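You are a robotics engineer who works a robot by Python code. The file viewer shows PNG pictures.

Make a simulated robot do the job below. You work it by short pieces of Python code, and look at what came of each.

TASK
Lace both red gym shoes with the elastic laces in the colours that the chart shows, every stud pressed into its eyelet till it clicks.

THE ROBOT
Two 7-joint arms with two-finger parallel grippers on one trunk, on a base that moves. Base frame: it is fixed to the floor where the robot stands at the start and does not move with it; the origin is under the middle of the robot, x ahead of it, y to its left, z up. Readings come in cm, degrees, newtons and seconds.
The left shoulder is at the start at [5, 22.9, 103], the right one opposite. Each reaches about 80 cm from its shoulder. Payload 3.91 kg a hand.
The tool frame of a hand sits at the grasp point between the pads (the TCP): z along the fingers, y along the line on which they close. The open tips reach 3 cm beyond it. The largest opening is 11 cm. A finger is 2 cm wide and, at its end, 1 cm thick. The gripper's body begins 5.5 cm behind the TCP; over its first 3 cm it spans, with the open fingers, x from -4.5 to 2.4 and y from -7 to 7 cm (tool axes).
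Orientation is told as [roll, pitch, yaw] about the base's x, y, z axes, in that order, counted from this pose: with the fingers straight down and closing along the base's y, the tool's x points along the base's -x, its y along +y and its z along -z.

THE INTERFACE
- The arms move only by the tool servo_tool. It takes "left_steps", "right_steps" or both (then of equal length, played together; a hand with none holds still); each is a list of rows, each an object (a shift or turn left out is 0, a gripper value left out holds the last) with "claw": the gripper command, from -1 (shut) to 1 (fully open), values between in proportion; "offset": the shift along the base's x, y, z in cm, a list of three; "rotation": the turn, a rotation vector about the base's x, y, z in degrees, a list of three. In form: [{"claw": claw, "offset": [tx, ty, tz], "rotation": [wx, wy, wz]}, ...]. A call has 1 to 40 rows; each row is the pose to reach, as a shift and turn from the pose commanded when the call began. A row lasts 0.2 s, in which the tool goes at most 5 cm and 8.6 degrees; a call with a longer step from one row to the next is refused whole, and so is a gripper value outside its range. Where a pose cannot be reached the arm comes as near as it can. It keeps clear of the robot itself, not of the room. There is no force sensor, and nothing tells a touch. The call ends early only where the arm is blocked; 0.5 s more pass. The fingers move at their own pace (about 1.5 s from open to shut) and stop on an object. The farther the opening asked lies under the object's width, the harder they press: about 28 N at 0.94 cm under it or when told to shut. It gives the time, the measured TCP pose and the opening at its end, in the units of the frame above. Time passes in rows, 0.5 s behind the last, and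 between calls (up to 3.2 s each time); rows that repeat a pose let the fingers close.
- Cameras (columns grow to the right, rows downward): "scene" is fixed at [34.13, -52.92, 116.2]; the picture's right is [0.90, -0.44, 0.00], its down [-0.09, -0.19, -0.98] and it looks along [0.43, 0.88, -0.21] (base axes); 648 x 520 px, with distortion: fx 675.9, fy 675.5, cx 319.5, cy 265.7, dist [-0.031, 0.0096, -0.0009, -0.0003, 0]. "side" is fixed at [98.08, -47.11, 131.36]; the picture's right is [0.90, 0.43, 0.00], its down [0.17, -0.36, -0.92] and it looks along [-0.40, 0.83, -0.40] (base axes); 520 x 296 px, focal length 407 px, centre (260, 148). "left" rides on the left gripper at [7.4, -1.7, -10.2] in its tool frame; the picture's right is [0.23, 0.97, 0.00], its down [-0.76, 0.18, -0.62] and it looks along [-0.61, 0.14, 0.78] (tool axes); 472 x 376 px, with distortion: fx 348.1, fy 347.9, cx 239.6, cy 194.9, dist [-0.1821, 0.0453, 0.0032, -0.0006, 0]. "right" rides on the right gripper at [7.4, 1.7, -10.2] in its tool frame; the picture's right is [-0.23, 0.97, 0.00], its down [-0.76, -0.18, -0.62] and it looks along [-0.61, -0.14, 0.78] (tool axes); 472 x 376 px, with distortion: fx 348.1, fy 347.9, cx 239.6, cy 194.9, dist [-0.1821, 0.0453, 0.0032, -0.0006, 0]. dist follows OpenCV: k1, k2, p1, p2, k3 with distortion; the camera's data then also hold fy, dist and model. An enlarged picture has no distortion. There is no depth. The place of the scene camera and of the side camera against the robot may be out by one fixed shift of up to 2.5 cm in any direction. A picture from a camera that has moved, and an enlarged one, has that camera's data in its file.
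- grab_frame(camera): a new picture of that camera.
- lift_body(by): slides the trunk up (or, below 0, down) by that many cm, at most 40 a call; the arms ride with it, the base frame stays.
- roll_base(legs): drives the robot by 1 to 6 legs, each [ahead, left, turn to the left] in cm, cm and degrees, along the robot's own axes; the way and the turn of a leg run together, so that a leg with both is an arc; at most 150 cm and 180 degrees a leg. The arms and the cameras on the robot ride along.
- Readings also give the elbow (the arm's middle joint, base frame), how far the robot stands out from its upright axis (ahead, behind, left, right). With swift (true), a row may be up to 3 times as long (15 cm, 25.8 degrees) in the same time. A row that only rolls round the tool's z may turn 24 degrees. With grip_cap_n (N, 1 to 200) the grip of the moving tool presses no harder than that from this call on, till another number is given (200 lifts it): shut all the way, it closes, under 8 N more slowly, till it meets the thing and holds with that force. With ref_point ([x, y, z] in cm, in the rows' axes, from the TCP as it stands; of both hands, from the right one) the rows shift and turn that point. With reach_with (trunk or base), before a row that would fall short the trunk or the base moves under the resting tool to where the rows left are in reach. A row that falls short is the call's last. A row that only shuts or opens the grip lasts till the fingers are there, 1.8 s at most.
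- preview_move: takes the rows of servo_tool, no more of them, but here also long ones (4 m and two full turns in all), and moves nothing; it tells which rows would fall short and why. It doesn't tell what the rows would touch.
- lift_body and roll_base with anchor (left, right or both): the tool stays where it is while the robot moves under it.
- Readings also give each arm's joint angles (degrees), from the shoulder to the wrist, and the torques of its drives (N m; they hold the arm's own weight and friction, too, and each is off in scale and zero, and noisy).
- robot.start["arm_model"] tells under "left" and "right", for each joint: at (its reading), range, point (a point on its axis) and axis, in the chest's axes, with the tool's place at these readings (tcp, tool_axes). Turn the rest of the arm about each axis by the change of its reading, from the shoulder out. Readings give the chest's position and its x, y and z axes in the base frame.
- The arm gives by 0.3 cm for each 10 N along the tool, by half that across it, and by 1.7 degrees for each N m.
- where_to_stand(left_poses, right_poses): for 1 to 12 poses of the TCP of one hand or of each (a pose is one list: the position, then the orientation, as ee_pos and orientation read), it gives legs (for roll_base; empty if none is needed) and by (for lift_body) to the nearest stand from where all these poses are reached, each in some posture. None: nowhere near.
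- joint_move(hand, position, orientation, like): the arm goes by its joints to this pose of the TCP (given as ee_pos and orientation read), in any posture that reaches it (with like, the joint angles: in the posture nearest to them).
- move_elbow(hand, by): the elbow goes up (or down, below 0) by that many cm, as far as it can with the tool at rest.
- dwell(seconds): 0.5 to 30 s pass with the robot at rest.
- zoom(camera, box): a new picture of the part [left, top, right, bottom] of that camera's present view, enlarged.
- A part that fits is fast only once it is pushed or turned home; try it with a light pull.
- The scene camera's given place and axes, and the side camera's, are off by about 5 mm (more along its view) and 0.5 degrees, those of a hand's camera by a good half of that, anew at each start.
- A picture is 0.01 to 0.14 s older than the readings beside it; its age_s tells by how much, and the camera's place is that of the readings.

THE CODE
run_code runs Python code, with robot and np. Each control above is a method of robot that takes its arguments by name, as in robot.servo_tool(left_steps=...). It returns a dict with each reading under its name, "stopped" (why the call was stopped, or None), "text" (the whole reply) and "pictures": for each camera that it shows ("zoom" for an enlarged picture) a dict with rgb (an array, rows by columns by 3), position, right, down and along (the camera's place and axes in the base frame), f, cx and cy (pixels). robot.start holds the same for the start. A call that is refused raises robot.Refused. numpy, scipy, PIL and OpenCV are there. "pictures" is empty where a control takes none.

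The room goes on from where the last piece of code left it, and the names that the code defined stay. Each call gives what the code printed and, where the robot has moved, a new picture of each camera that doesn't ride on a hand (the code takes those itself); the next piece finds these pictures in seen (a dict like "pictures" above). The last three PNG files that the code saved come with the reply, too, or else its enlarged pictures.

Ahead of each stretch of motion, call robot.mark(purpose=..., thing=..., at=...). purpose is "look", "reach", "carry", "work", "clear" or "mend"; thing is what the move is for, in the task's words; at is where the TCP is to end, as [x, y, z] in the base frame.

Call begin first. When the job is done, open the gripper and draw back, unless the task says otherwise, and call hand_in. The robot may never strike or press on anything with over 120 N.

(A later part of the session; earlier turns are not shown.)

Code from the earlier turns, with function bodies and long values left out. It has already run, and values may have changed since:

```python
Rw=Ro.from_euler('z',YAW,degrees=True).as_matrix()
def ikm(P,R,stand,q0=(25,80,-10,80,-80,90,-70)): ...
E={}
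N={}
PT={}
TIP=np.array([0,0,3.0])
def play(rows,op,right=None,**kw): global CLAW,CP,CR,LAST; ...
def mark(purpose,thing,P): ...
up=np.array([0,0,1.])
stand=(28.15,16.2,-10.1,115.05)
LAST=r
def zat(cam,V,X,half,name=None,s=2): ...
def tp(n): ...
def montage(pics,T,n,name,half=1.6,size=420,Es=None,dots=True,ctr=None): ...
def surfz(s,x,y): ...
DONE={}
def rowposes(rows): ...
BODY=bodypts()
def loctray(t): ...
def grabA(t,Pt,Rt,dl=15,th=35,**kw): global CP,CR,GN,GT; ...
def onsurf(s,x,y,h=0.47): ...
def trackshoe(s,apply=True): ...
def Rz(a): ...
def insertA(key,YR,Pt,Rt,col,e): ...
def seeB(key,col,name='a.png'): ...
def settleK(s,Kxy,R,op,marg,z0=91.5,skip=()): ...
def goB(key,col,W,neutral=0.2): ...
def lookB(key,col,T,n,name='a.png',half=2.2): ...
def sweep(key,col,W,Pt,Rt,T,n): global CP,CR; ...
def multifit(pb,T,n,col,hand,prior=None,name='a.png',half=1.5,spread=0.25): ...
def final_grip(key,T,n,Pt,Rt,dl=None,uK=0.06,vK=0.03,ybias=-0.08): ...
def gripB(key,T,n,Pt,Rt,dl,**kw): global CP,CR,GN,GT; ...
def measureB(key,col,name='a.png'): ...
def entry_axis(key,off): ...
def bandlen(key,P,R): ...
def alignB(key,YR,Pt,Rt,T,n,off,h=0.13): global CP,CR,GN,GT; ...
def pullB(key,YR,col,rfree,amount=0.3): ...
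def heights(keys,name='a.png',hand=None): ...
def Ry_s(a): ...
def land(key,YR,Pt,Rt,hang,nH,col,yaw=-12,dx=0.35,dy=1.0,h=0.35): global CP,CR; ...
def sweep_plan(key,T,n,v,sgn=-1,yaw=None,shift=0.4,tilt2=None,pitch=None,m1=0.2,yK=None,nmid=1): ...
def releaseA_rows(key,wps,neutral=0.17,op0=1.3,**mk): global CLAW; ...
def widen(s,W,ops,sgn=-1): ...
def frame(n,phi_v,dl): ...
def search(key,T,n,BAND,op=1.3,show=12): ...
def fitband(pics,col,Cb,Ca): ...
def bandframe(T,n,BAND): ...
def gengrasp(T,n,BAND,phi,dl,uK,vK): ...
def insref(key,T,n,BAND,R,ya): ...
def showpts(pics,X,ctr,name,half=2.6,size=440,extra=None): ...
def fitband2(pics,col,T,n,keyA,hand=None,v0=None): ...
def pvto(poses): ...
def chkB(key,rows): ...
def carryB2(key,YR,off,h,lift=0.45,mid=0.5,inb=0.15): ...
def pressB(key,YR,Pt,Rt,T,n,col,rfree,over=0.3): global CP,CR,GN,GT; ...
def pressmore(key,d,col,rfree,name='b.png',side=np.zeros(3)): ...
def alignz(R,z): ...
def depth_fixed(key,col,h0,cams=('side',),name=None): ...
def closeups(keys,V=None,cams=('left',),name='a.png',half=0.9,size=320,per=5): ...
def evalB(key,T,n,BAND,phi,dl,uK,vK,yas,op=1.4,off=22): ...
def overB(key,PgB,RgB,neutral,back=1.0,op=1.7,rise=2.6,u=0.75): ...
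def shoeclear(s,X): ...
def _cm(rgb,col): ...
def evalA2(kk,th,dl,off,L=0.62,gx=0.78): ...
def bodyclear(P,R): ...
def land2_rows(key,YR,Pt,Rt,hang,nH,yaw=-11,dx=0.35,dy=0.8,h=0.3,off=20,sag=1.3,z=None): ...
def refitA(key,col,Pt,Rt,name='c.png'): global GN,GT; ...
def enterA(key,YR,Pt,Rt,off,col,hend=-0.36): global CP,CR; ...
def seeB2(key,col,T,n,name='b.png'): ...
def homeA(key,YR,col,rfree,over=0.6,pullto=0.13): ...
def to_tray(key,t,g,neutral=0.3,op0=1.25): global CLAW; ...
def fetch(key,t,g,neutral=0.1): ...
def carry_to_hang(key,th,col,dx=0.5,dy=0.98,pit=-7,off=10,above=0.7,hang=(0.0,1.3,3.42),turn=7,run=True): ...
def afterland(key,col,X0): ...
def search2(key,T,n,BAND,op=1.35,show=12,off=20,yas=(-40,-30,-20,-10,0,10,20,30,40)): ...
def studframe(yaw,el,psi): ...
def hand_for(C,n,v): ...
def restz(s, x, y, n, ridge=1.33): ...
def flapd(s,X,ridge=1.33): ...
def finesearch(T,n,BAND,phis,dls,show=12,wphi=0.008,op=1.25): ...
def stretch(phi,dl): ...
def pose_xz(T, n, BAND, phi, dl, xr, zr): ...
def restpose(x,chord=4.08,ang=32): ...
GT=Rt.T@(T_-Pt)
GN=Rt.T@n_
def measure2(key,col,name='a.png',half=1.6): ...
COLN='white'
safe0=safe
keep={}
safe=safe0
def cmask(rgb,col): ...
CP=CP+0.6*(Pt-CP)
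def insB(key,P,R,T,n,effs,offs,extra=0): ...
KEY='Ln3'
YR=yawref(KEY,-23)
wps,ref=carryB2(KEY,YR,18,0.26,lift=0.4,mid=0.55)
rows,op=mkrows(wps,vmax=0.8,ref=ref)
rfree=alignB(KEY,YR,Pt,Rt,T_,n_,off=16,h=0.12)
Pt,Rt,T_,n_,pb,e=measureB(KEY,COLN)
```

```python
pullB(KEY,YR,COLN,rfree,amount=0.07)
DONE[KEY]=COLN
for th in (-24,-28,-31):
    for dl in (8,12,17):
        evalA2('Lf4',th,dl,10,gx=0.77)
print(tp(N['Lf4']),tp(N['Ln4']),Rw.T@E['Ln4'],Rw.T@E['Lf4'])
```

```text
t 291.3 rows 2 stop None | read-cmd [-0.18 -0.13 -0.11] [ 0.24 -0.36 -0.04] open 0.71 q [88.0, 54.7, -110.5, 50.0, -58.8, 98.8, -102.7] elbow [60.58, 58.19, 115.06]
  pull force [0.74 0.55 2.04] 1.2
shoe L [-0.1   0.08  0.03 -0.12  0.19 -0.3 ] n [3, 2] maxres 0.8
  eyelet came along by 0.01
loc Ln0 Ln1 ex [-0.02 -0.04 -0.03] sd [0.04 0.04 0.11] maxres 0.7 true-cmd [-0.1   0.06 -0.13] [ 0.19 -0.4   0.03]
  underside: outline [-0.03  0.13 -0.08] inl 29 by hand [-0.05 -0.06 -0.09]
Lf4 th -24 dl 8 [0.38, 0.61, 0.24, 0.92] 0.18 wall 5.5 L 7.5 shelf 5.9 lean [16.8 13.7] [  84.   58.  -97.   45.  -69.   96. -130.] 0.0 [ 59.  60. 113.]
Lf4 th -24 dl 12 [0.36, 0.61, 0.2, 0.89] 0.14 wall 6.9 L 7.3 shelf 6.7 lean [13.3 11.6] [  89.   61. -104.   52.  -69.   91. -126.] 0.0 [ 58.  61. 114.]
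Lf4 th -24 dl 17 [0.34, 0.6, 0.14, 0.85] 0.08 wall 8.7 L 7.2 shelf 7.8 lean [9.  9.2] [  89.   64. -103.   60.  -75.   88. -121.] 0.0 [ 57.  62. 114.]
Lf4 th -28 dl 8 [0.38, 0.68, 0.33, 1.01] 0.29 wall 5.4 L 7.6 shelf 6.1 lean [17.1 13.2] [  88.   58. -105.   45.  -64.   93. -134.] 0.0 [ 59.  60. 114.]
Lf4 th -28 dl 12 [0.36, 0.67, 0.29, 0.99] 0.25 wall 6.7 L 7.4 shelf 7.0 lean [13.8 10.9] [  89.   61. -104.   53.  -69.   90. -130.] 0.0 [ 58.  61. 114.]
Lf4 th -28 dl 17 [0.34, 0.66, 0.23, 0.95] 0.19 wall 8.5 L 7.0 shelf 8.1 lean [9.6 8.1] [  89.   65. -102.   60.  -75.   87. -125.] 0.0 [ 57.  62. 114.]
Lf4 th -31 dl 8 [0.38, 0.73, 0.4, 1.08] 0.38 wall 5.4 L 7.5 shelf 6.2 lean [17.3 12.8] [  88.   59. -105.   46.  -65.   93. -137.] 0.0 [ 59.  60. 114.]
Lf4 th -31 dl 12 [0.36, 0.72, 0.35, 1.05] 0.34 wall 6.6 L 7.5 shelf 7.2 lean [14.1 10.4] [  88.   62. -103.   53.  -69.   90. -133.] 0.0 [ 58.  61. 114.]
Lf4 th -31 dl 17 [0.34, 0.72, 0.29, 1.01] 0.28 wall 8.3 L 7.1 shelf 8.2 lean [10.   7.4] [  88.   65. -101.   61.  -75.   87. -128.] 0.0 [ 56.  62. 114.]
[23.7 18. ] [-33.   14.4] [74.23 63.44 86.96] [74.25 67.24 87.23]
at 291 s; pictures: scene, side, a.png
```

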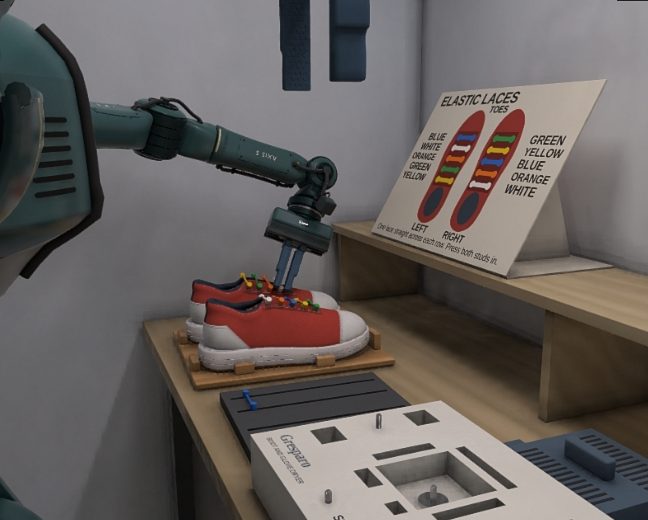

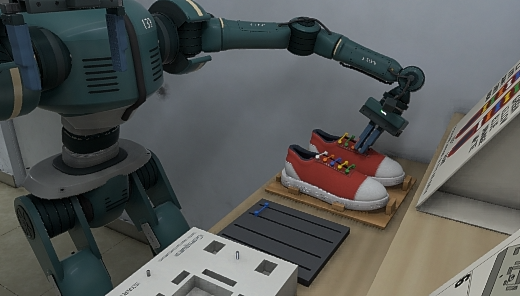

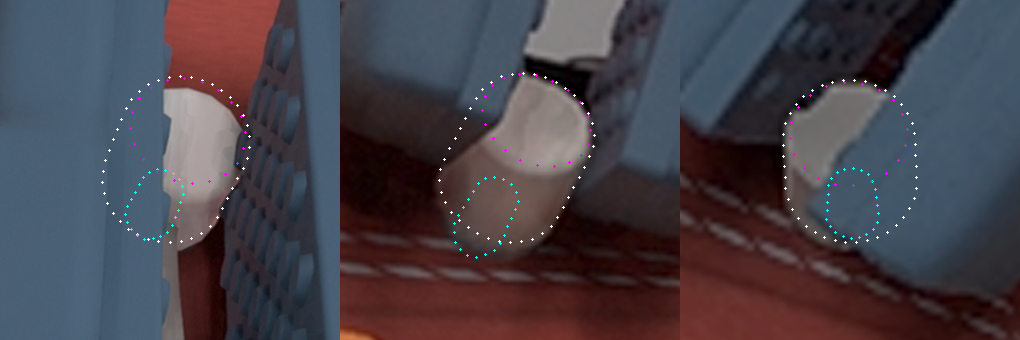

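```python
q=Rw.T@E['Ln4']; C=onsurf('L',q[0]+0.5,q[1]+0.7,0.55); nn=Rw@np.array([0.25,-0.96,0.0]); nn/=np.linalg.norm(nn); Tn=C+0.45*nn
vb=Rw@np.array([0.27,0.07,0.96]); Bn=np.array([C+d*vb for d in np.linspace(0.45,3,22)])
for ph,dl in [(10,62),(10,56),(10,50)]:
    P,R=evalB('Ln4',Tn,nn,Bn,ph,dl,-0.66,0,[],op=1.5); print('   ',bodyclear(P,R))
    insB('Ln4',P,R,Tn,nn,(-10,-15,-20,-25),(6,12))
print(BODY.shape,BODY.min(0),BODY.max(0))
```

```text
phi 10 dl 62 -0.66 0 lean [-25.5  13.5] x [ 0.2 -0.9 -0.5] L 0.58 band 0.3 0.64 clear [0.38, 0.26, 0.27, 0.55] [0.4, 0.25, 0.64, 0.92]
    {'R': 6.9, 'L': 6.5, 'Rbox': 7.2, 'Lbox': 6.5, 'wall': 21.8, 'shelf': 7.3, 'dryer': 37.5}
dl 62 eff -10 seat [0.31, 0.49, 0.19, 0.43] open -0.02 shelf 5.7 | off 6: chord 4.55 wall 4.7 q6 98; off 12: chord 4.46 wall 2.9 q6 103;
dl 62 eff -15 seat [0.3, 0.51, 0.25, 0.49] open 0.04 shelf 3.9 | off 6: chord 4.55 wall 5.0 q6 105; off 12: chord 4.46 wall 3.2 q6 111;
dl 62 eff -20 seat [0.3, 0.53, 0.27, 0.56] open 0.09 shelf 2.3 | off 6: chord 4.55 wall 5.4 q6 114; off 12: chord 4.46 wall 3.5 q6 115;
dl 62 eff -25 seat [0.29, 0.57, 0.29, 0.61] open 0.14 shelf 0.7 | off 6: chord 4.55 wall 5.8 q6 115; off 12: chord 4.46 wall 4.0 q6 115;
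phi 10 dl 56 -0.66 0 lean [-31.2  15.4] x [ 0.2 -0.8 -0.6] L 0.6 band 0.32 0.66 clear [0.17, 0.18, 0.26, 0.56] [0.21, 0.17, 0.63, 0.92]
    {'R': 5.4, 'L': 6.4, 'Rbox': 6.0, 'Lbox': 6.3, 'wall': 22.9, 'shelf': 6.9, 'dryer': 36.2}
dl 56 eff -10 seat [0.31, 0.49, 0.15, 0.43] open -0.05 shelf 5.6 | off 6: chord 4.55 wall 6.8 q6 96; off 12: chord 4.46 wall 4.7 q6 98;
dl 56 eff -15 seat [0.3, 0.51, 0.2, 0.5] open -0.00 shelf 4.0 | off 6: chord 4.55 wall 7.1 q6 100; off 12: chord 4.46 wall 5.1 q6 103;
dl 56 eff -20 seat [0.3, 0.53, 0.25, 0.56] open 0.06 shelf 2.4 | off 6: chord 4.55 wall 7.5 q6 105; off 12: chord 4.46 wall 5.4 q6 110;
dl 56 eff -25 seat [0.3, 0.57, 0.25, 0.6] open 0.10 shelf 1.0 | off 6: chord 4.55 wall 7.9 q6 112; off 12: chord 4.46 wall 5.9 q6 115;
phi 10 dl 50 -0.66 0 lean [-37.   17.6] x [ 0.1 -0.8 -0.6] L 0.6 band 0.34 0.68 clear [-0.04, 0.06, 0.25, 0.55] [0.0, 0.05, 0.62, 0.92]
    {'R': 3.8, 'L': 6.2, 'Rbox': 4.9, 'Lbox': 6.1, 'wall': 24.0, 'shelf': 6.7, 'dryer': 35.2}
dl 50 eff -10 seat [0.31, 0.49, 0.14, 0.43] open -0.07 shelf 5.6 | off 6: chord 4.55 wall 9.1 q6 93; off 12: chord 4.46 wall 6.8 q6 95;
dl 50 eff -15 seat [0.3, 0.51, 0.16, 0.51] open -0.04 shelf 4.1 | off 6: chord 4.55 wall 9.4 q6 97; off 12: chord 4.46 wall 7.2 q6 99;
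dl 50 eff -20 seat [0.3, 0.53, 0.21, 0.57] open 0.00 shelf 2.7 | off 6: chord 4.55 wall 9.8 q6 101; off 12: chord 4.46 wall 7.5 q6 103;
dl 50 eff -25 seat [0.3, 0.57, 0.21, 0.59] open 0.03 shelf 1.4 | off 6: chord 4.55 wall 10.1 q6 105; off 12: chord 4.46 wall 7.9 q6 108;
(146, 3) [ -5.3  -6.6 -23. ] [ 9.8  6.6 -5.5]
at 291 s; pictures: none, as the robot has not moved
```

```python
G=dict(dl=12,th=-27,L=0.62,gx=0.77); t='t10f'
rows,op,(Pg,Rg)=to_tray('Ln3',t,G,0.14,op0=1.12); safe(rows,('Ln3',),fmin=0.0); safe(rows,('Ln3',),fmin=0.9,start=4)
print(bodyclear(Pg,Rg),ikm(Pg,Rg,stand,LAST['left_joint angles']))
for P,R in rowposes(rows): print((Rw.T@(P+R@TIP)).round(1),tp(-R[:,2]),min(bodyclear(P,R).values()))
```

```text
15 rows; least clearance finger-shoe, finger-studs, body-shoe, room [0.2  0.08 6.1  3.4 ] every row is in reach
15 rows; least clearance finger-shoe, finger-studs, body-shoe, room [1.07 1.61 6.7  5.4 ] every row is in reach
{'R': 5.9, 'L': 5.9, 'Rbox': 5.9, 'Lbox': 5.9, 'wall': 42.7, 'shelf': 27.2, 'dryer': 16.0} (array([  82.,   46., -111.,  127., -117.,   84.,  -27.]), 0.0, array([ 63.,  54., 111.]))
[72.3 62.5 87.7] [19.2 26. ] 3.9
[72.3 62.5 87.7] [19.2 26. ] 3.9
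[72.8 62.5 88.3] [19.2 26. ] 3.5
[72.9 62.3 89.4] [19.2 26. ] 3.4
[71.9 60.3 91.7] [16.2 23.4] 5.4
[70.5 57.6 92.3] [12.1 19.6] 8.3
[68.9 54.6 92.2] [ 7.6 15.4] 9.6
[67.3 51.4 92.1] [ 2.9 10.9] 8.4
[65.7 48.2 91.5] [-1.7  5.9] 7.9
[64.1 45.1 90. ] [-6.3  0.5] 7.1
[62.7 42.4 88.2] [-9.1 -3.3] 7.1
[61.1 40.  85.9] [-10.2  -4.8] 8.6
[60.2 38.5 83.7] [-10.7  -5.5] 8.5
[60.2 37.9 82.3] [-10.7  -5.5] 7.5
[60.3 37.7 81.2] [-10.7  -5.5] 6.7
at 291 s; pictures: scene, side
```

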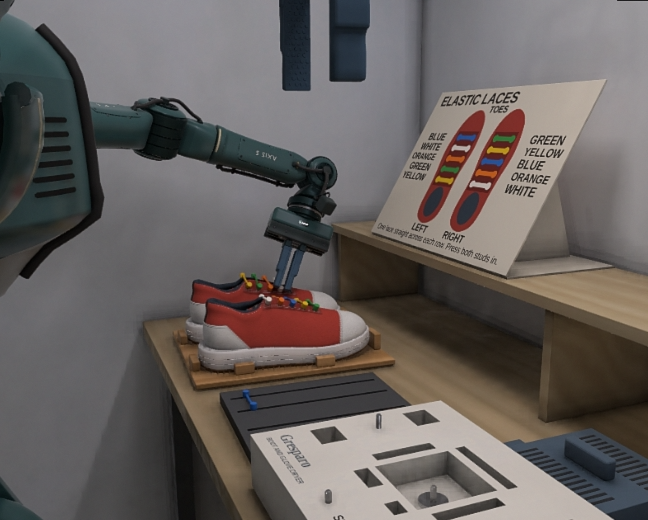

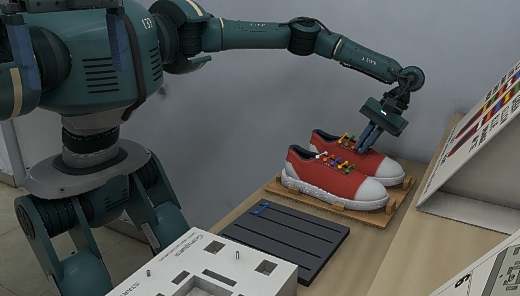

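```python
mark('reach','blue lace',Pg); play(rows,op)
V,Pt,Rt,obs=loctray(t); assert any(o[1]==t for o in obs)
trackshoe('L')
closeups([k_ for k_ in DONE if k_[:2]=='Ln'],cams=('scene','side'),name='b.png',per=4,size=300)
pz=zat('left',V,[PT[t]-0.45*up],60); montage([pz],PT[t],up,'c.png',half=2,size=300)
```

```text
t 294.9 rows 15 stop None | read-cmd [-0.28 -0.05  0.05] [ 0.28 -0.31  0.18] open 1.94 q [90.1, 41.9, -121.2, 127.3, -115.4, 76.9, -22.5] elbow [64.4, 52.76, 115.74]
['t10f', 't10n']
loc: ex [-0.04  0.04 -0.07 -0.    0.02 -0.02] maxres 0.7 true-cmd [-0.11 -0.    0.09] [ 0.19 -0.31  0.14]
shoe L [-0.11  0.04  0.01 -0.07  0.11 -0.32] n [1, 3] maxres 0.5
at 295 s; pictures: scene, side, b.png, c.png
```

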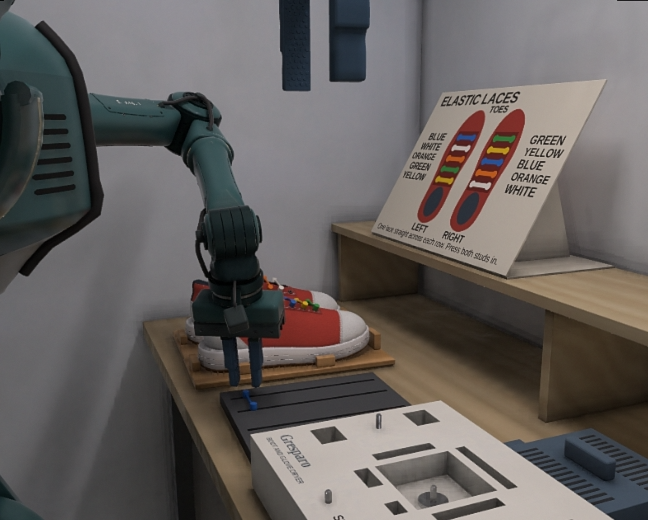

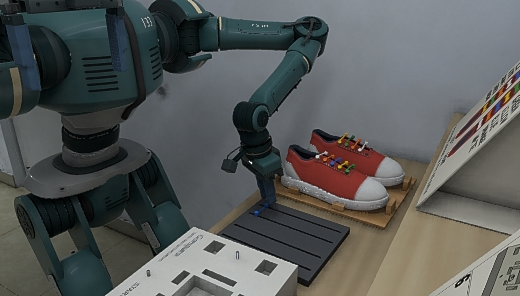

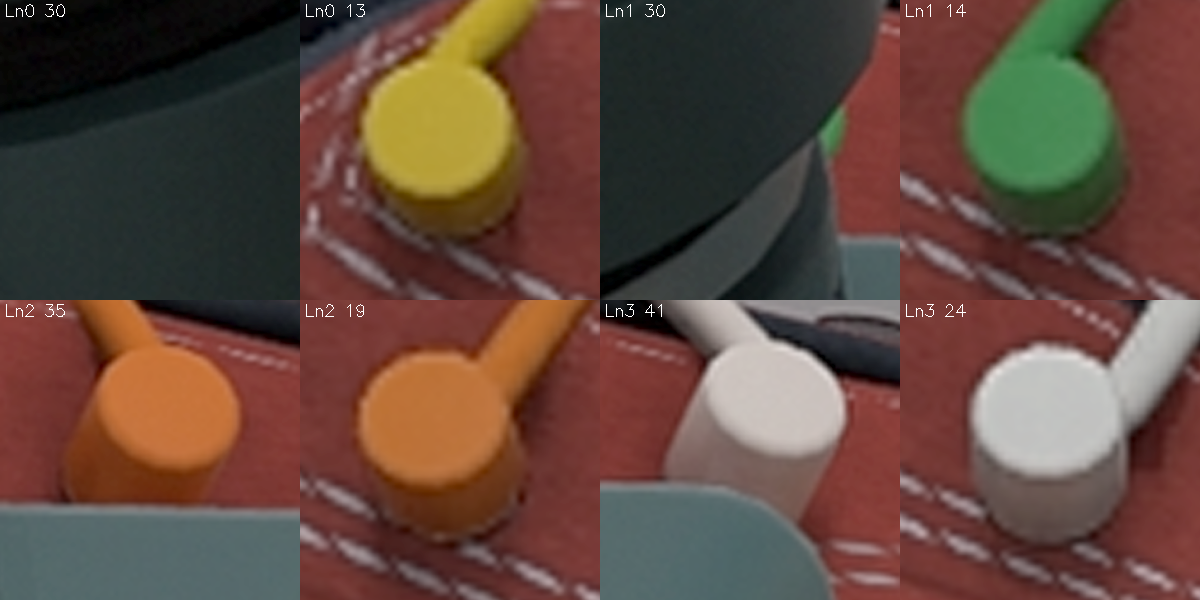

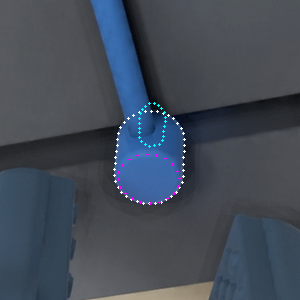

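```python
r=grabA('t10f',Pt,Rt,**G)
KEY='Lf4'; COLN='blue'; TH=G['th']
def safe(rows,*a,**k): keep['rows']=rows
carry_to_hang(KEY,TH,COLN,dx=0.15,dy=1.0,run=False); safe=safe0
for P,R in rowposes(keep['rows']): print((Rw.T@(P+R@(GT-0.45*GN))).round(1),tp(-R[:,2]),min(bodyclear(P,R).values()))
```

```text
t 296.2 rows 4 stop None | read-cmd [ 0.02 -0.11 -0.05] [-0.33 -0.13  0.14] open 0.77 q [88.4, 41.7, -121.7, 125.7, -116.9, 75.4, -22.9] elbow [64.33, 52.82, 115.31]
in hand [0.68 0.   2.4 ] [-0.21 -0.   -0.98] plan [ 0.64 -0.    2.39] [-0.21  0.   -0.98] inl 24
hanging stud over shoes [7.3 5.8 3.4 3.5 5.5 5.4 2.6 0.7]
[59.9 37.  81.3] [-10.7  -5.5] 6.8
[60.  37.1 83.2] [-10.6  -5.5] 8.1
[61.4 37.7 86. ] [-9.9 -5. ] 10.2
[63.8 38.9 89.2] [-8.6 -4. ] 11.0
[66.1 40.6 91.6] [-7.2 -3. ] 10.3
[68.2 43.5 93.8] [-5.6 -1.9] 10.1
[70.2 47.1 95.4] [-3.8 -0.7] 10.7
[71.8 50.6 95.6] [-2.   0.5] 10.8
[73.1 54.4 95.4] [0.  1.8] 11.8
[74.  58.1 95. ] [1.8 2.9] 10.4
[74.4 61.2 94.6] [2.8 3.6] 9.7
[74.5 63.7 93.4] [3.3 3.9] 9.5
[74.4 65.7 91.8] [3.6 4. ] 8.6
at 296 s; pictures: scene, side, a.png
```

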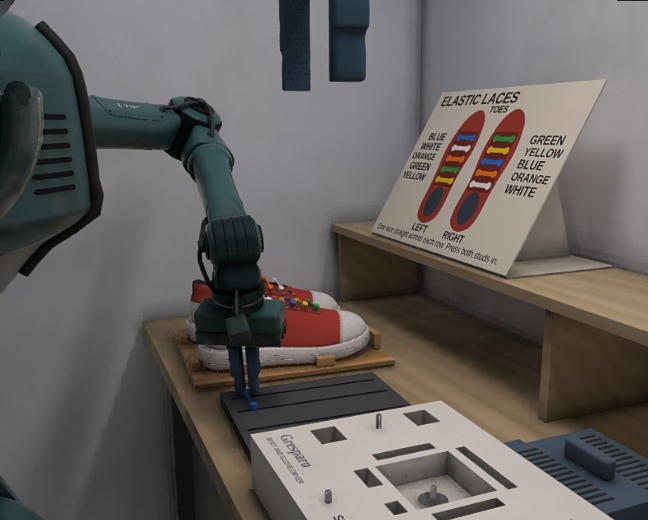

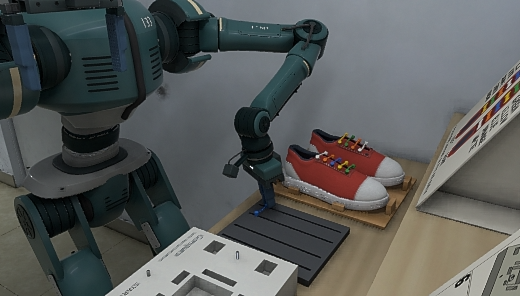

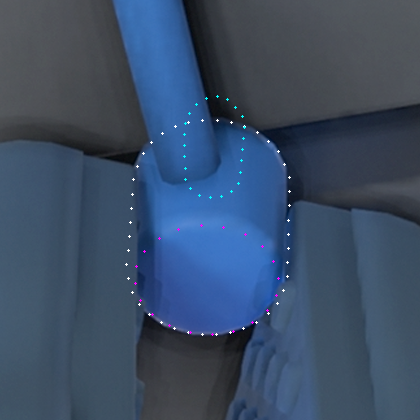

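```python
TH=-31
YR,Pt,Rt,hang,nH,pb=carry_to_hang(KEY,TH,COLN,dx=0.2,dy=0.8)
closeups([k_ for k_ in DONE if k_[:2]=='Ln'],cams=('scene','side'),name='c.png',per=4,size=300)
```

```text
13 rows; least clearance finger-shoe, finger-studs, body-shoe, room [1.12 3.15 6.8  9.4 ] every row is in reach
hanging stud over shoes [7.2 5.9 3.4 3.5 5.3 5.6 2.6 0.8]
t 299.4 rows 13 stop None | read-cmd [-0.05 -0.08 -0.1 ] [-0.14  0.01  0.01] open 0.77 q [99.5, 68.7, -110.3, 75.2, -79.2, 82.5, -109.9] elbow [54.84, 63.35, 118.49]
shoe L [-0.12  0.03  0.01 -0.08  0.16 -0.32] n [5, 4] maxres 0.7
loc Ln0 Lf0 Ln1 Lf1 Ln2 Lf2 Ln3 Lf3 Ln4 ex [ 0.09 -0.04 -0.01] sd [0.04 0.03 0.03] maxres 2.2 true-cmd [ 0.01 -0.04 -0.06] [-0.2   0.21 -0.28]
B centre [74.42 64.14 88.1 ] axis [ 0.09 -0.99  0.12] yaw(top to toe) 5 elev 7 band [-0.01  0.12  0.99] inl [163, 103, 96] over surf [0.93]
hang [-0.01 -1.31 -3.65]
at 300 s; pictures: scene, side, b.png, c.png
```

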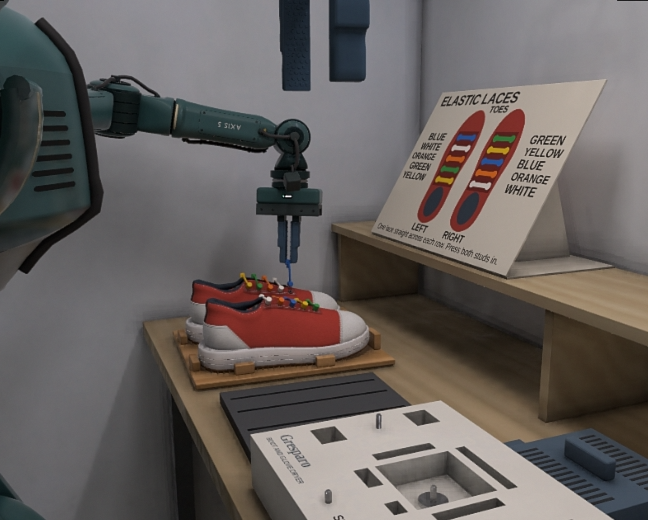

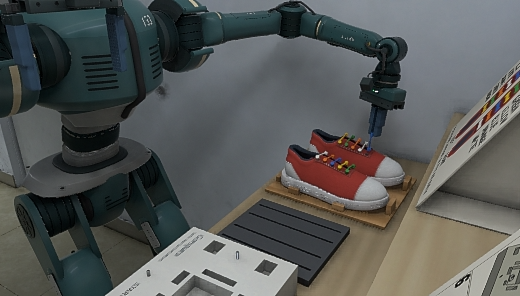

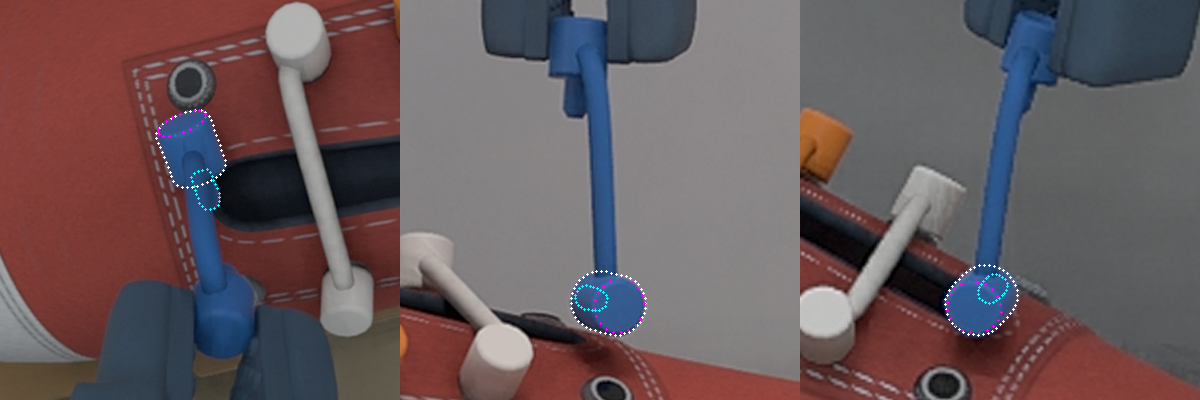

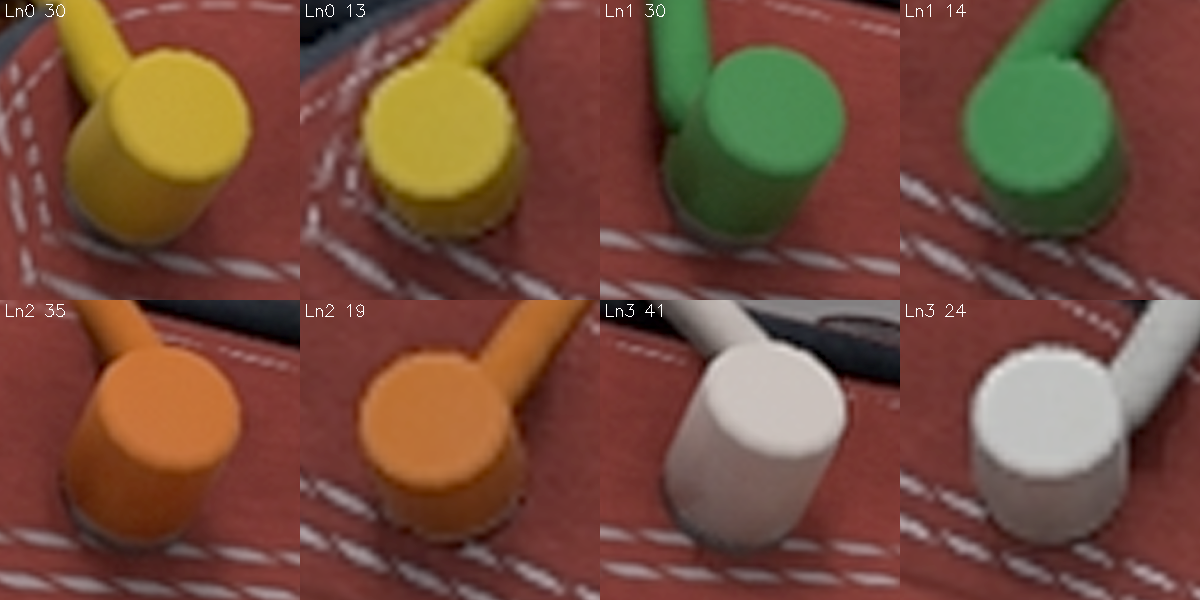

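```python
CP=CP+0.6*(Pt-CP); OFF=8
q=Rw.T@E['Ln4']; z=float(surfz('L',np.array(q[0]+0.15),np.array(q[1]+0.7+0.45)))+0.45; print(q,z)
rows=land2_rows(KEY,YR,Pt,Rt,hang,nH,yaw=0,dx=0.15,dy=0.72,off=OFF,h=0.28,sag=0.9,z=z); safe(rows)
X0=onsurf('L',q[0]+0.35,q[1]+0.6)
rfree=play(rows,0.0)
Pt,Rt,TB,nB,pb=afterland(KEY,COLN,X0)
```

```text
[74.22 63.39 86.94] 87.67699164899645
turn -5 B lands [74.37 64.11 87.68] hang 3.88 reach at hover 3.56 seated 3.26 pin over surface [3.02 2.82 2.49 2.06 1.57 1.08 0.7  0.48]
8 rows; least clearance finger-shoe, finger-studs, body-shoe, room [1.31 0.67 8.1  6.9 ] every row is in reach
t 301.9 rows 8 stop None | read-cmd [-0.18 -0.17 -0.1 ] [-0.04  0.12  0.11] open 0.77 q [92.2, 61.1, -110.3, 58.8, -73.8, 85.8, -126.2] elbow [58.26, 60.89, 117.03]
shoe L [-0.12  0.03  0.02 -0.09  0.18 -0.32] n [5, 5] maxres 0.8
loc Lf0 Lf1 Lf2 Lf3 Ln4 ex [ 0.03  0.01 -0.16] sd [0.03 0.03 0.04] maxres 3.1 true-cmd [ 0.02 -0.08  0.01] [-0.16  0.05 -0.12]
tip rel [ 0.02 -0.09  0.27]
B centre [74.8  63.81 87.52] axis [ 0.19 -0.96  0.19] yaw(top to toe) 11 elev 11 band [0.12 0.22 0.97] inl [143, 81, 77] over surf [0.61]
B [74.8  63.81 87.52] yaw 11 elev 11 inl [143, 143, 143, 143, 143] in tool [ 3.86 -2.61  4.02] [ 0.71 -0.69 -0.13]
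A in tool [0.67 0.01 2.44] [-0.19 -0.01 -0.98] was [0.68 0.   2.4 ] [-0.21 -0.   -0.98] inl 96 tip rel [ 0.04 -0.03  0.24]
at 303 s; pictures: scene, side, a.png, b.png, c.png
```

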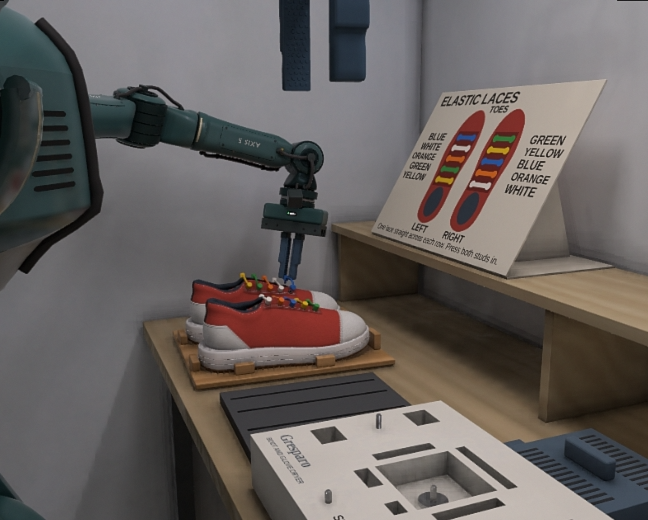

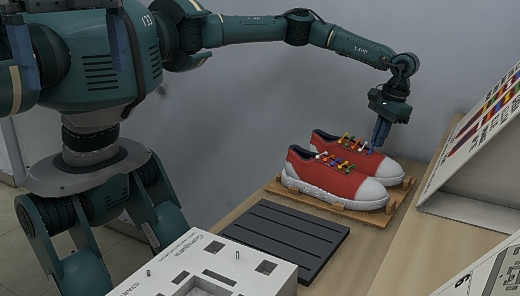

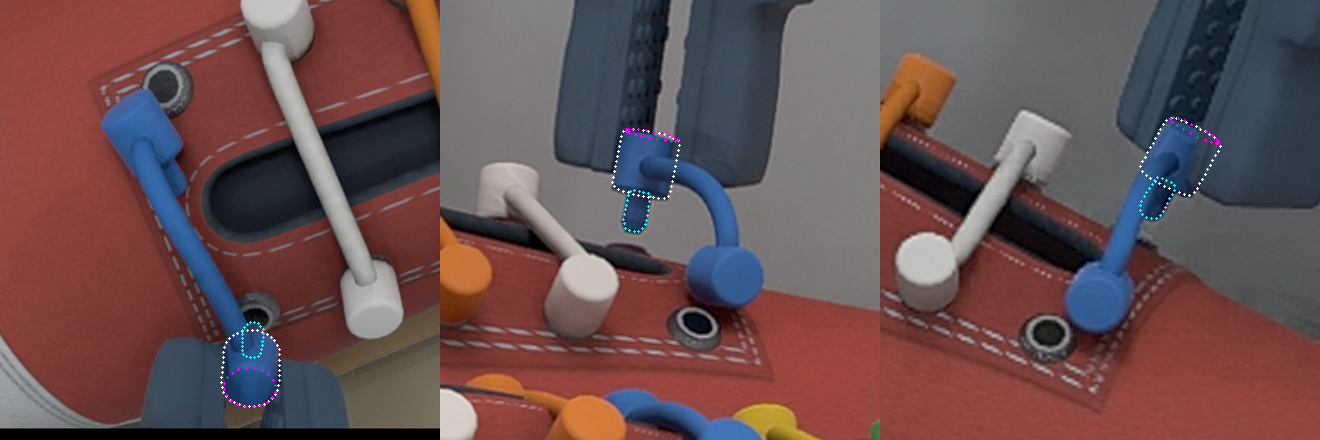

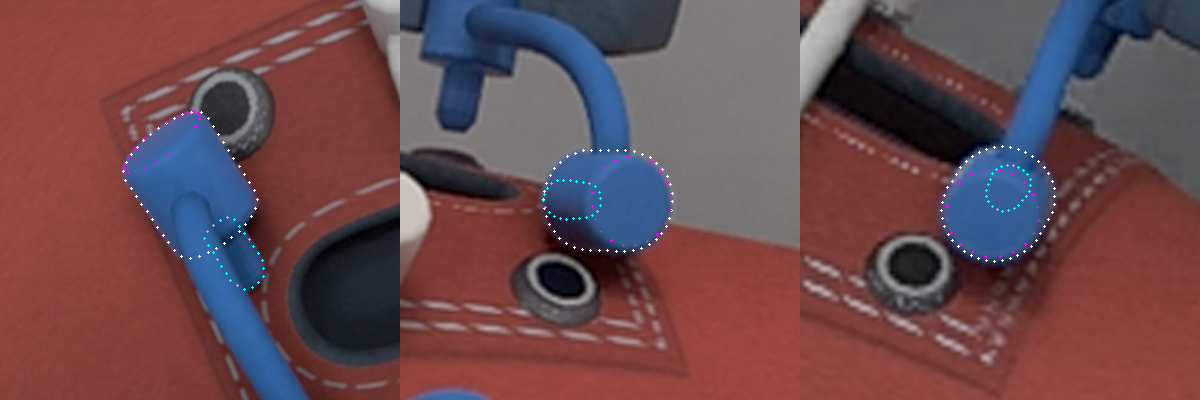

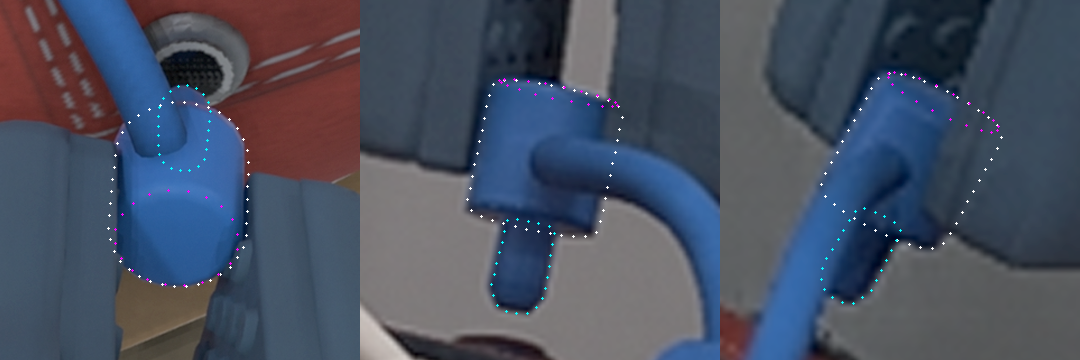

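```python
enterA(KEY,YR,Pt,Rt,OFF,COLN)
Pt,Rt,TB,nB,pb=seeB2(KEY,COLN,TB,nB)
```

```text
{'R': 10.8, 'L': 7.8, 'Rbox': 10.3, 'Lbox': 7.8, 'wall': 6.0, 'shelf': 7.1, 'dryer': 50.5} [0.42, 0.75, 0.38, 1.07]
t 303.5 rows 3 stop None | read-cmd [-0.11  0.09  0.16] [-0.14 -0.2   0.36] open 0.77 q [87.8, 61.0, -106.7, 50.9, -64.9, 87.2, -134.9] elbow [58.16, 61.06, 115.73]
shoe L [-0.1   0.03  0.01 -0.1   0.19 -0.35] n [5, 3] maxres 0.7
loc Lf0 Lf1 Lf2 Lf3 Ln4 ex [-0.06 -0.07 -0.03] sd [0.04 0.03 0.04] maxres 2.7 true-cmd [0.06 0.1  0.14] [-0.33 -0.22  0.07]
B [74.93 63.8  87.47] yaw 15 elev 11 inl [149, 149, 149, 149, 149] in tool [ 3.59 -2.79  4.29] [ 0.66 -0.75  0.02]
A underside by hand [-0.    0.02  0.41]
at 304 s; pictures: scene, side, b.png
```

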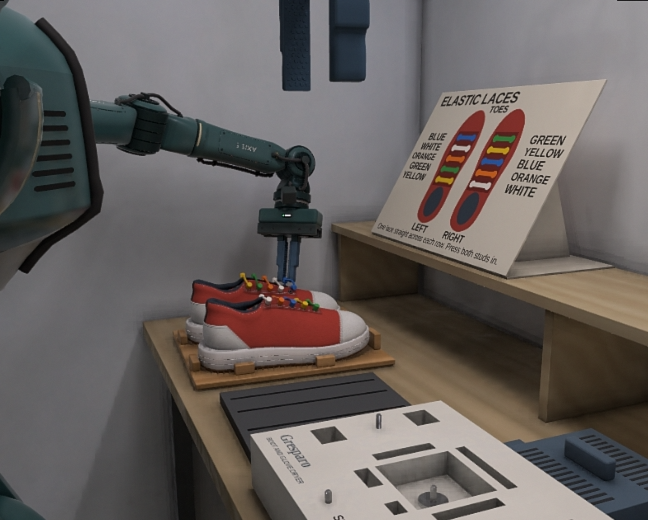

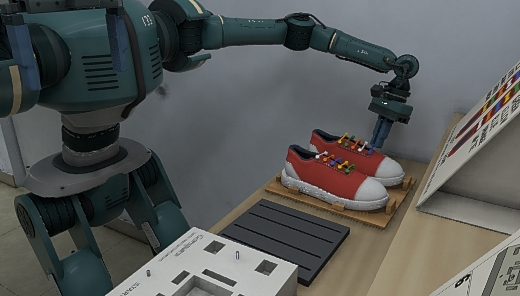

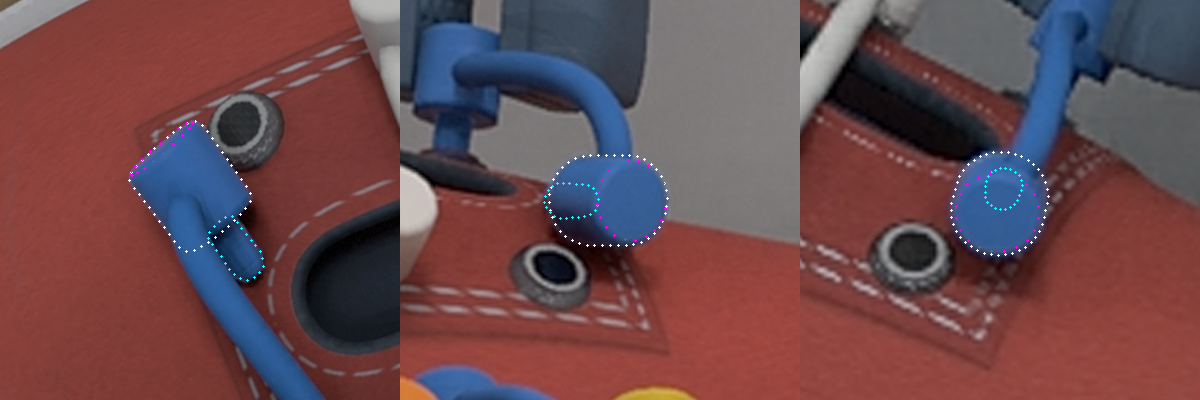

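```python
give=homeA(KEY,YR,COLN,rfree,over=0.64,pullto=0.1)
Pt,Rt,TB,nB,pb=seeB2(KEY,COLN,TB,nB)
```

```text
t 304.3 rows 3 stop None | read-cmd [0.06 0.21 0.42] [-0.19 -0.42  0.53] open 0.77 q [87.4, 61.3, -106.7, 51.8, -65.0, 86.4, -134.4] elbow [58.09, 60.75, 115.98]
shoe L [-0.11  0.02  0.01 -0.09  0.18 -0.36] n [5, 4] maxres 0.7
  press: give 0.59 F -9.6 underside [-0.    0.01 -0.04]
t 305.0 rows 2 stop None | read-cmd [-0.03  0.13 -0.07] [0.11 0.07 0.04] open 0.77 q [87.5, 61.0, -106.7, 51.3, -65.2, 87.0, -134.6] elbow [58.18, 60.74, 115.99]
shoe L [-0.1   0.09  0.04 -0.08  0.11 -0.17] n [4, 5] maxres 0.7
  pull: give -0.1 F 2.2 underside [ 0.    0.02 -0.04] eyelet came 0.05
shoe L [-0.1   0.09  0.04 -0.1   0.14 -0.13] n [5, 4] maxres 0.7
loc Lf0 Lf1 Lf2 Ln3 Lf3 Ln4 ex [ 0.01  0.03 -0.2 ] sd [0.03 0.03 0.04] maxres 3.0 true-cmd [-0.04  0.04 -0.11] [-0.11  0.1  -0.12]
B [75.02 63.83 87.47] yaw 19 elev 9 inl [151, 151, 151, 151, 151] in tool [ 3.46 -2.92  3.86] [ 0.61 -0.79  0.05]
A underside by hand [ 0.01  0.02 -0.04]
at 305 s; pictures: scene, side, a.png, b.png
```

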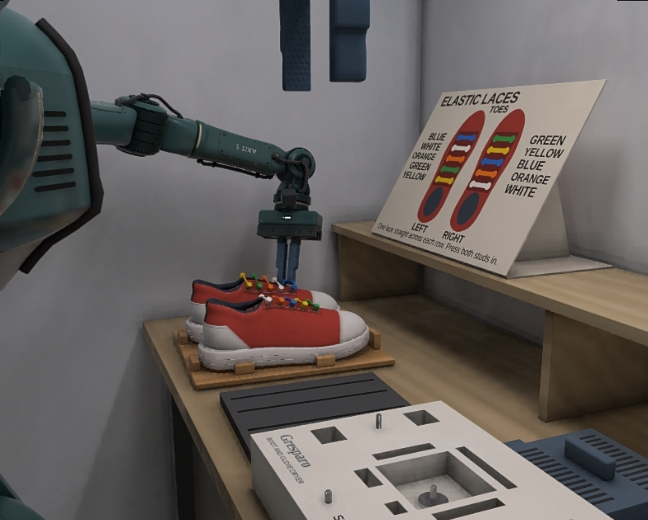

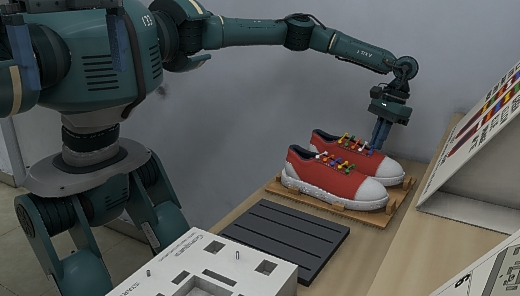

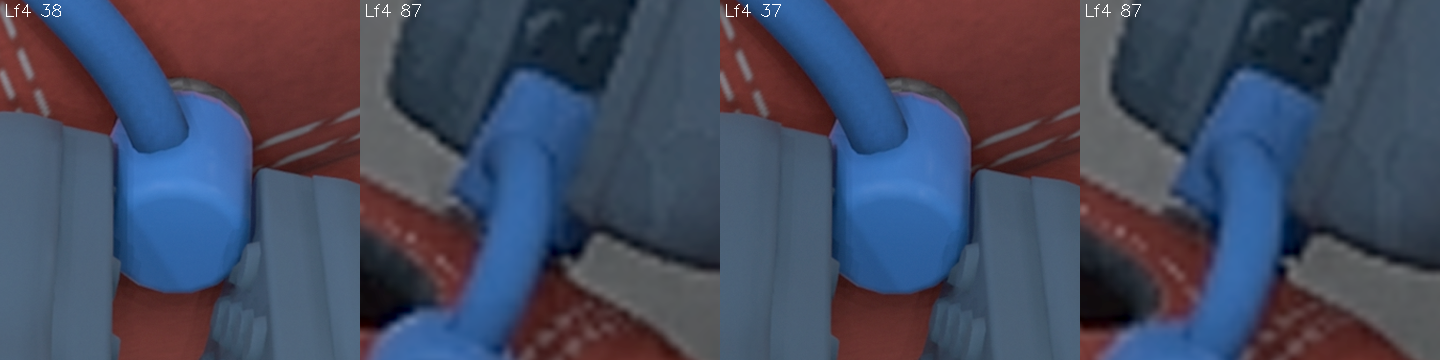

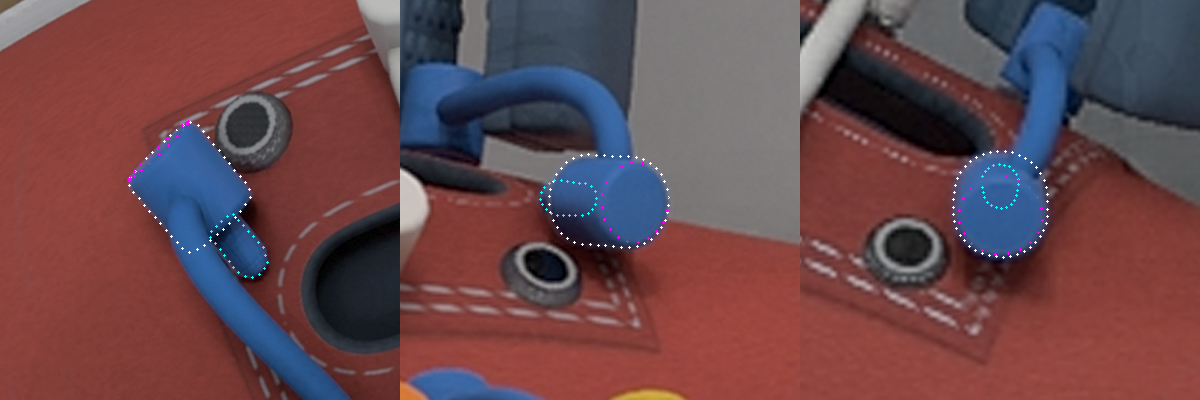

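```python
DONE[KEY]=COLN
hand=(Pt,Rt,LAST['left_opening'])
BAND=fitband2(pb,COLN,TB,nB,'Lf4',hand,v0=up); print(Rw.T@bandframe(TB,nB,BAND)[0])
for ph,dl in [(0,60),(6,60),(12,60),(6,56)]:
    P,R=evalB('Ln4',TB,nB,BAND,ph,dl,-0.66,0,[],op=1.6); print('   ',bodyclear(P,R))
    insB('Ln4',P,R,TB,nB,(-14,-18),(8,12))
```

```text
[(np.float64(-0.43), -17), (np.float64(-0.43), -18), (np.float64(-0.428), -17), (np.float64(-0.426), -11), (np.float64(-0.426), -24)] [-0.3  -0.26 -0.09  0.08 -0.05]
[0.25 0.24 0.94]
phi 0 dl 60 -0.66 0 lean [-15.2  23. ] x [ 0.1 -0.9 -0.3] L 0.6 band 0.38 0.79 clear [0.29, 0.51, 0.64, 0.88] [0.36, 0.47, 1.04, 1.24]
    {'R': 7.4, 'L': 5.8, 'Rbox': 8.2, 'Lbox': 5.7, 'wall': 20.2, 'shelf': 2.7, 'dryer': 39.8}
dl 60 eff -14 seat [0.3, 0.51, 0.22, 0.48] open 0.01 shelf 4.3 | off 8: chord 4.52 wall 5.0 q6 103; off 12: chord 4.46 wall 3.7 q6 106;
dl 60 eff -18 seat [0.3, 0.52, 0.26, 0.52] open 0.07 shelf 2.9 | off 8: chord 4.52 wall 5.2 q6 109; off 12: chord 4.46 wall 4.0 q6 115;
phi 6 dl 60 -0.66 0 lean [-16.7  17.8] x [ 0.2 -0.9 -0.4] L 0.58 band 0.36 0.76 clear [0.41, 0.43, 0.56, 0.82] [0.44, 0.42, 0.98, 1.23]
    {'R': 8.0, 'L': 6.5, 'Rbox': 8.4, 'Lbox': 6.4, 'wall': 20.4, 'shelf': 4.8, 'dryer': 39.5}
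dl 60 eff -14 seat [0.3, 0.51, 0.22, 0.48] open 0.01 shelf 4.3 | off 8: chord 4.52 wall 5.0 q6 103; off 12: chord 4.46 wall 3.7 q6 106;
dl 60 eff -18 seat [0.3, 0.52, 0.26, 0.52] open 0.07 shelf 2.9 | off 8: chord 4.52 wall 5.2 q6 109; off 12: chord 4.46 wall 4.0 q6 115;
phi 12 dl 60 -0.66 0 lean [-18.3  12.6] x [ 0.2 -0.9 -0.4] L 0.58 band 0.3 0.7 clear [0.51, 0.36, 0.47, 0.82] [0.5, 0.36, 0.89, 1.22]
    {'R': 7.9, 'L': 7.1, 'Rbox': 7.9, 'Lbox': 7.1, 'wall': 20.5, 'shelf': 6.9, 'dryer': 39.2}
dl 60 eff -14 seat [0.3, 0.51, 0.22, 0.48] open 0.01 shelf 4.3 | off 8: chord 4.52 wall 5.0 q6 103; off 12: chord 4.46 wall 3.7 q6 106;
dl 60 eff -18 seat [0.3, 0.52, 0.26, 0.52] open 0.07 shelf 2.9 | off 8: chord 4.52 wall 5.2 q6 109; off 12: chord 4.46 wall 4.0 q6 115;
phi 6 dl 56 -0.66 0 lean [-20.5  19. ] x [ 0.2 -0.9 -0.4] L 0.6 band 0.36 0.76 clear [0.35, 0.42, 0.54, 0.82] [0.41, 0.4, 0.96, 1.23]
    {'R': 7.0, 'L': 6.1, 'Rbox': 7.7, 'Lbox': 6.0, 'wall': 21.1, 'shelf': 4.6, 'dryer': 38.7}
dl 56 eff -14 seat [0.3, 0.51, 0.2, 0.49] open -0.01 shelf 4.3 | off 8: chord 4.52 wall 6.3 q6 100; off 12: chord 4.46 wall 5.0 q6 102;
dl 56 eff -18 seat [0.3, 0.52, 0.24, 0.52] open 0.04 shelf 3.0 | off 8: chord 4.52 wall 6.6 q6 104; off 12: chord 4.46 wall 5.2 q6 107;
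at 305 s; pictures: none, as the robot has not moved
```

```python
PgB,RgB=gengrasp(TB,nB,BAND,5,57,-0.66,0)
rows,op=overB('Lf4',PgB,RgB,0.15,op=1.6)
bc=[min(bodyclear(P,R).values()) for P,R in rowposes(rows)]; print(bc); assert min(bc)>2.8
mark('reach','blue lace: its second stud',PgB)
play(rows,op); KEY='Ln4'
Pt,Rt,TB,nB,v,pb=lookB(KEY,COLN,TB,nB)
```

```text
to band/free stud [-0.02, 0.2, 0.53, 1.19, 1.31, 1.3, 1.2, 1.07, 0.93, 0.91, 1.01, 1.18, 1.24, 1.04, 0.86, 0.63]
16 rows; least clearance finger-shoe, finger-studs, body-shoe, room [0.41 0.32 6.7  4.  ] every row is in reach
[6.2, 6.2, 5.8, 5.6, 5.8, 6.8, 6.9, 6.9, 6.9, 6.6, 6.0, 5.4, 4.9, 4.5, 4.2, 4.0]
t 309.0 rows 16 stop None | read-cmd [-0.08 -0.02  0.01] [ 0.32 -0.31  0.24] open 1.56 q [95.9, 47.8, -120.0, 68.4, -88.1, 92.5, -54.3] elbow [62.74, 55.6, 118.27]
shoe L [-0.06  0.06  0.04 -0.08  0.11 -0.08] n [4, 1] maxres 0.9
loc Ln0 Ln1 Ln2 Rf3 Ln4 ex [0.11 0.08 0.07] sd [0.03 0.03 0.05] maxres 0.6 true-cmd [-0.09  0.03 -0.04] [ 0.22 -0.25  0.25]
B [75.11 63.79 87.43] yaw 22 elev 8 band [0.3  0.25 0.92] inl 112 in tool [-0.35 -0.19  3.56] [ 0.84 -0.05 -0.54]
at 309 s; pictures: scene, side, a.png
```

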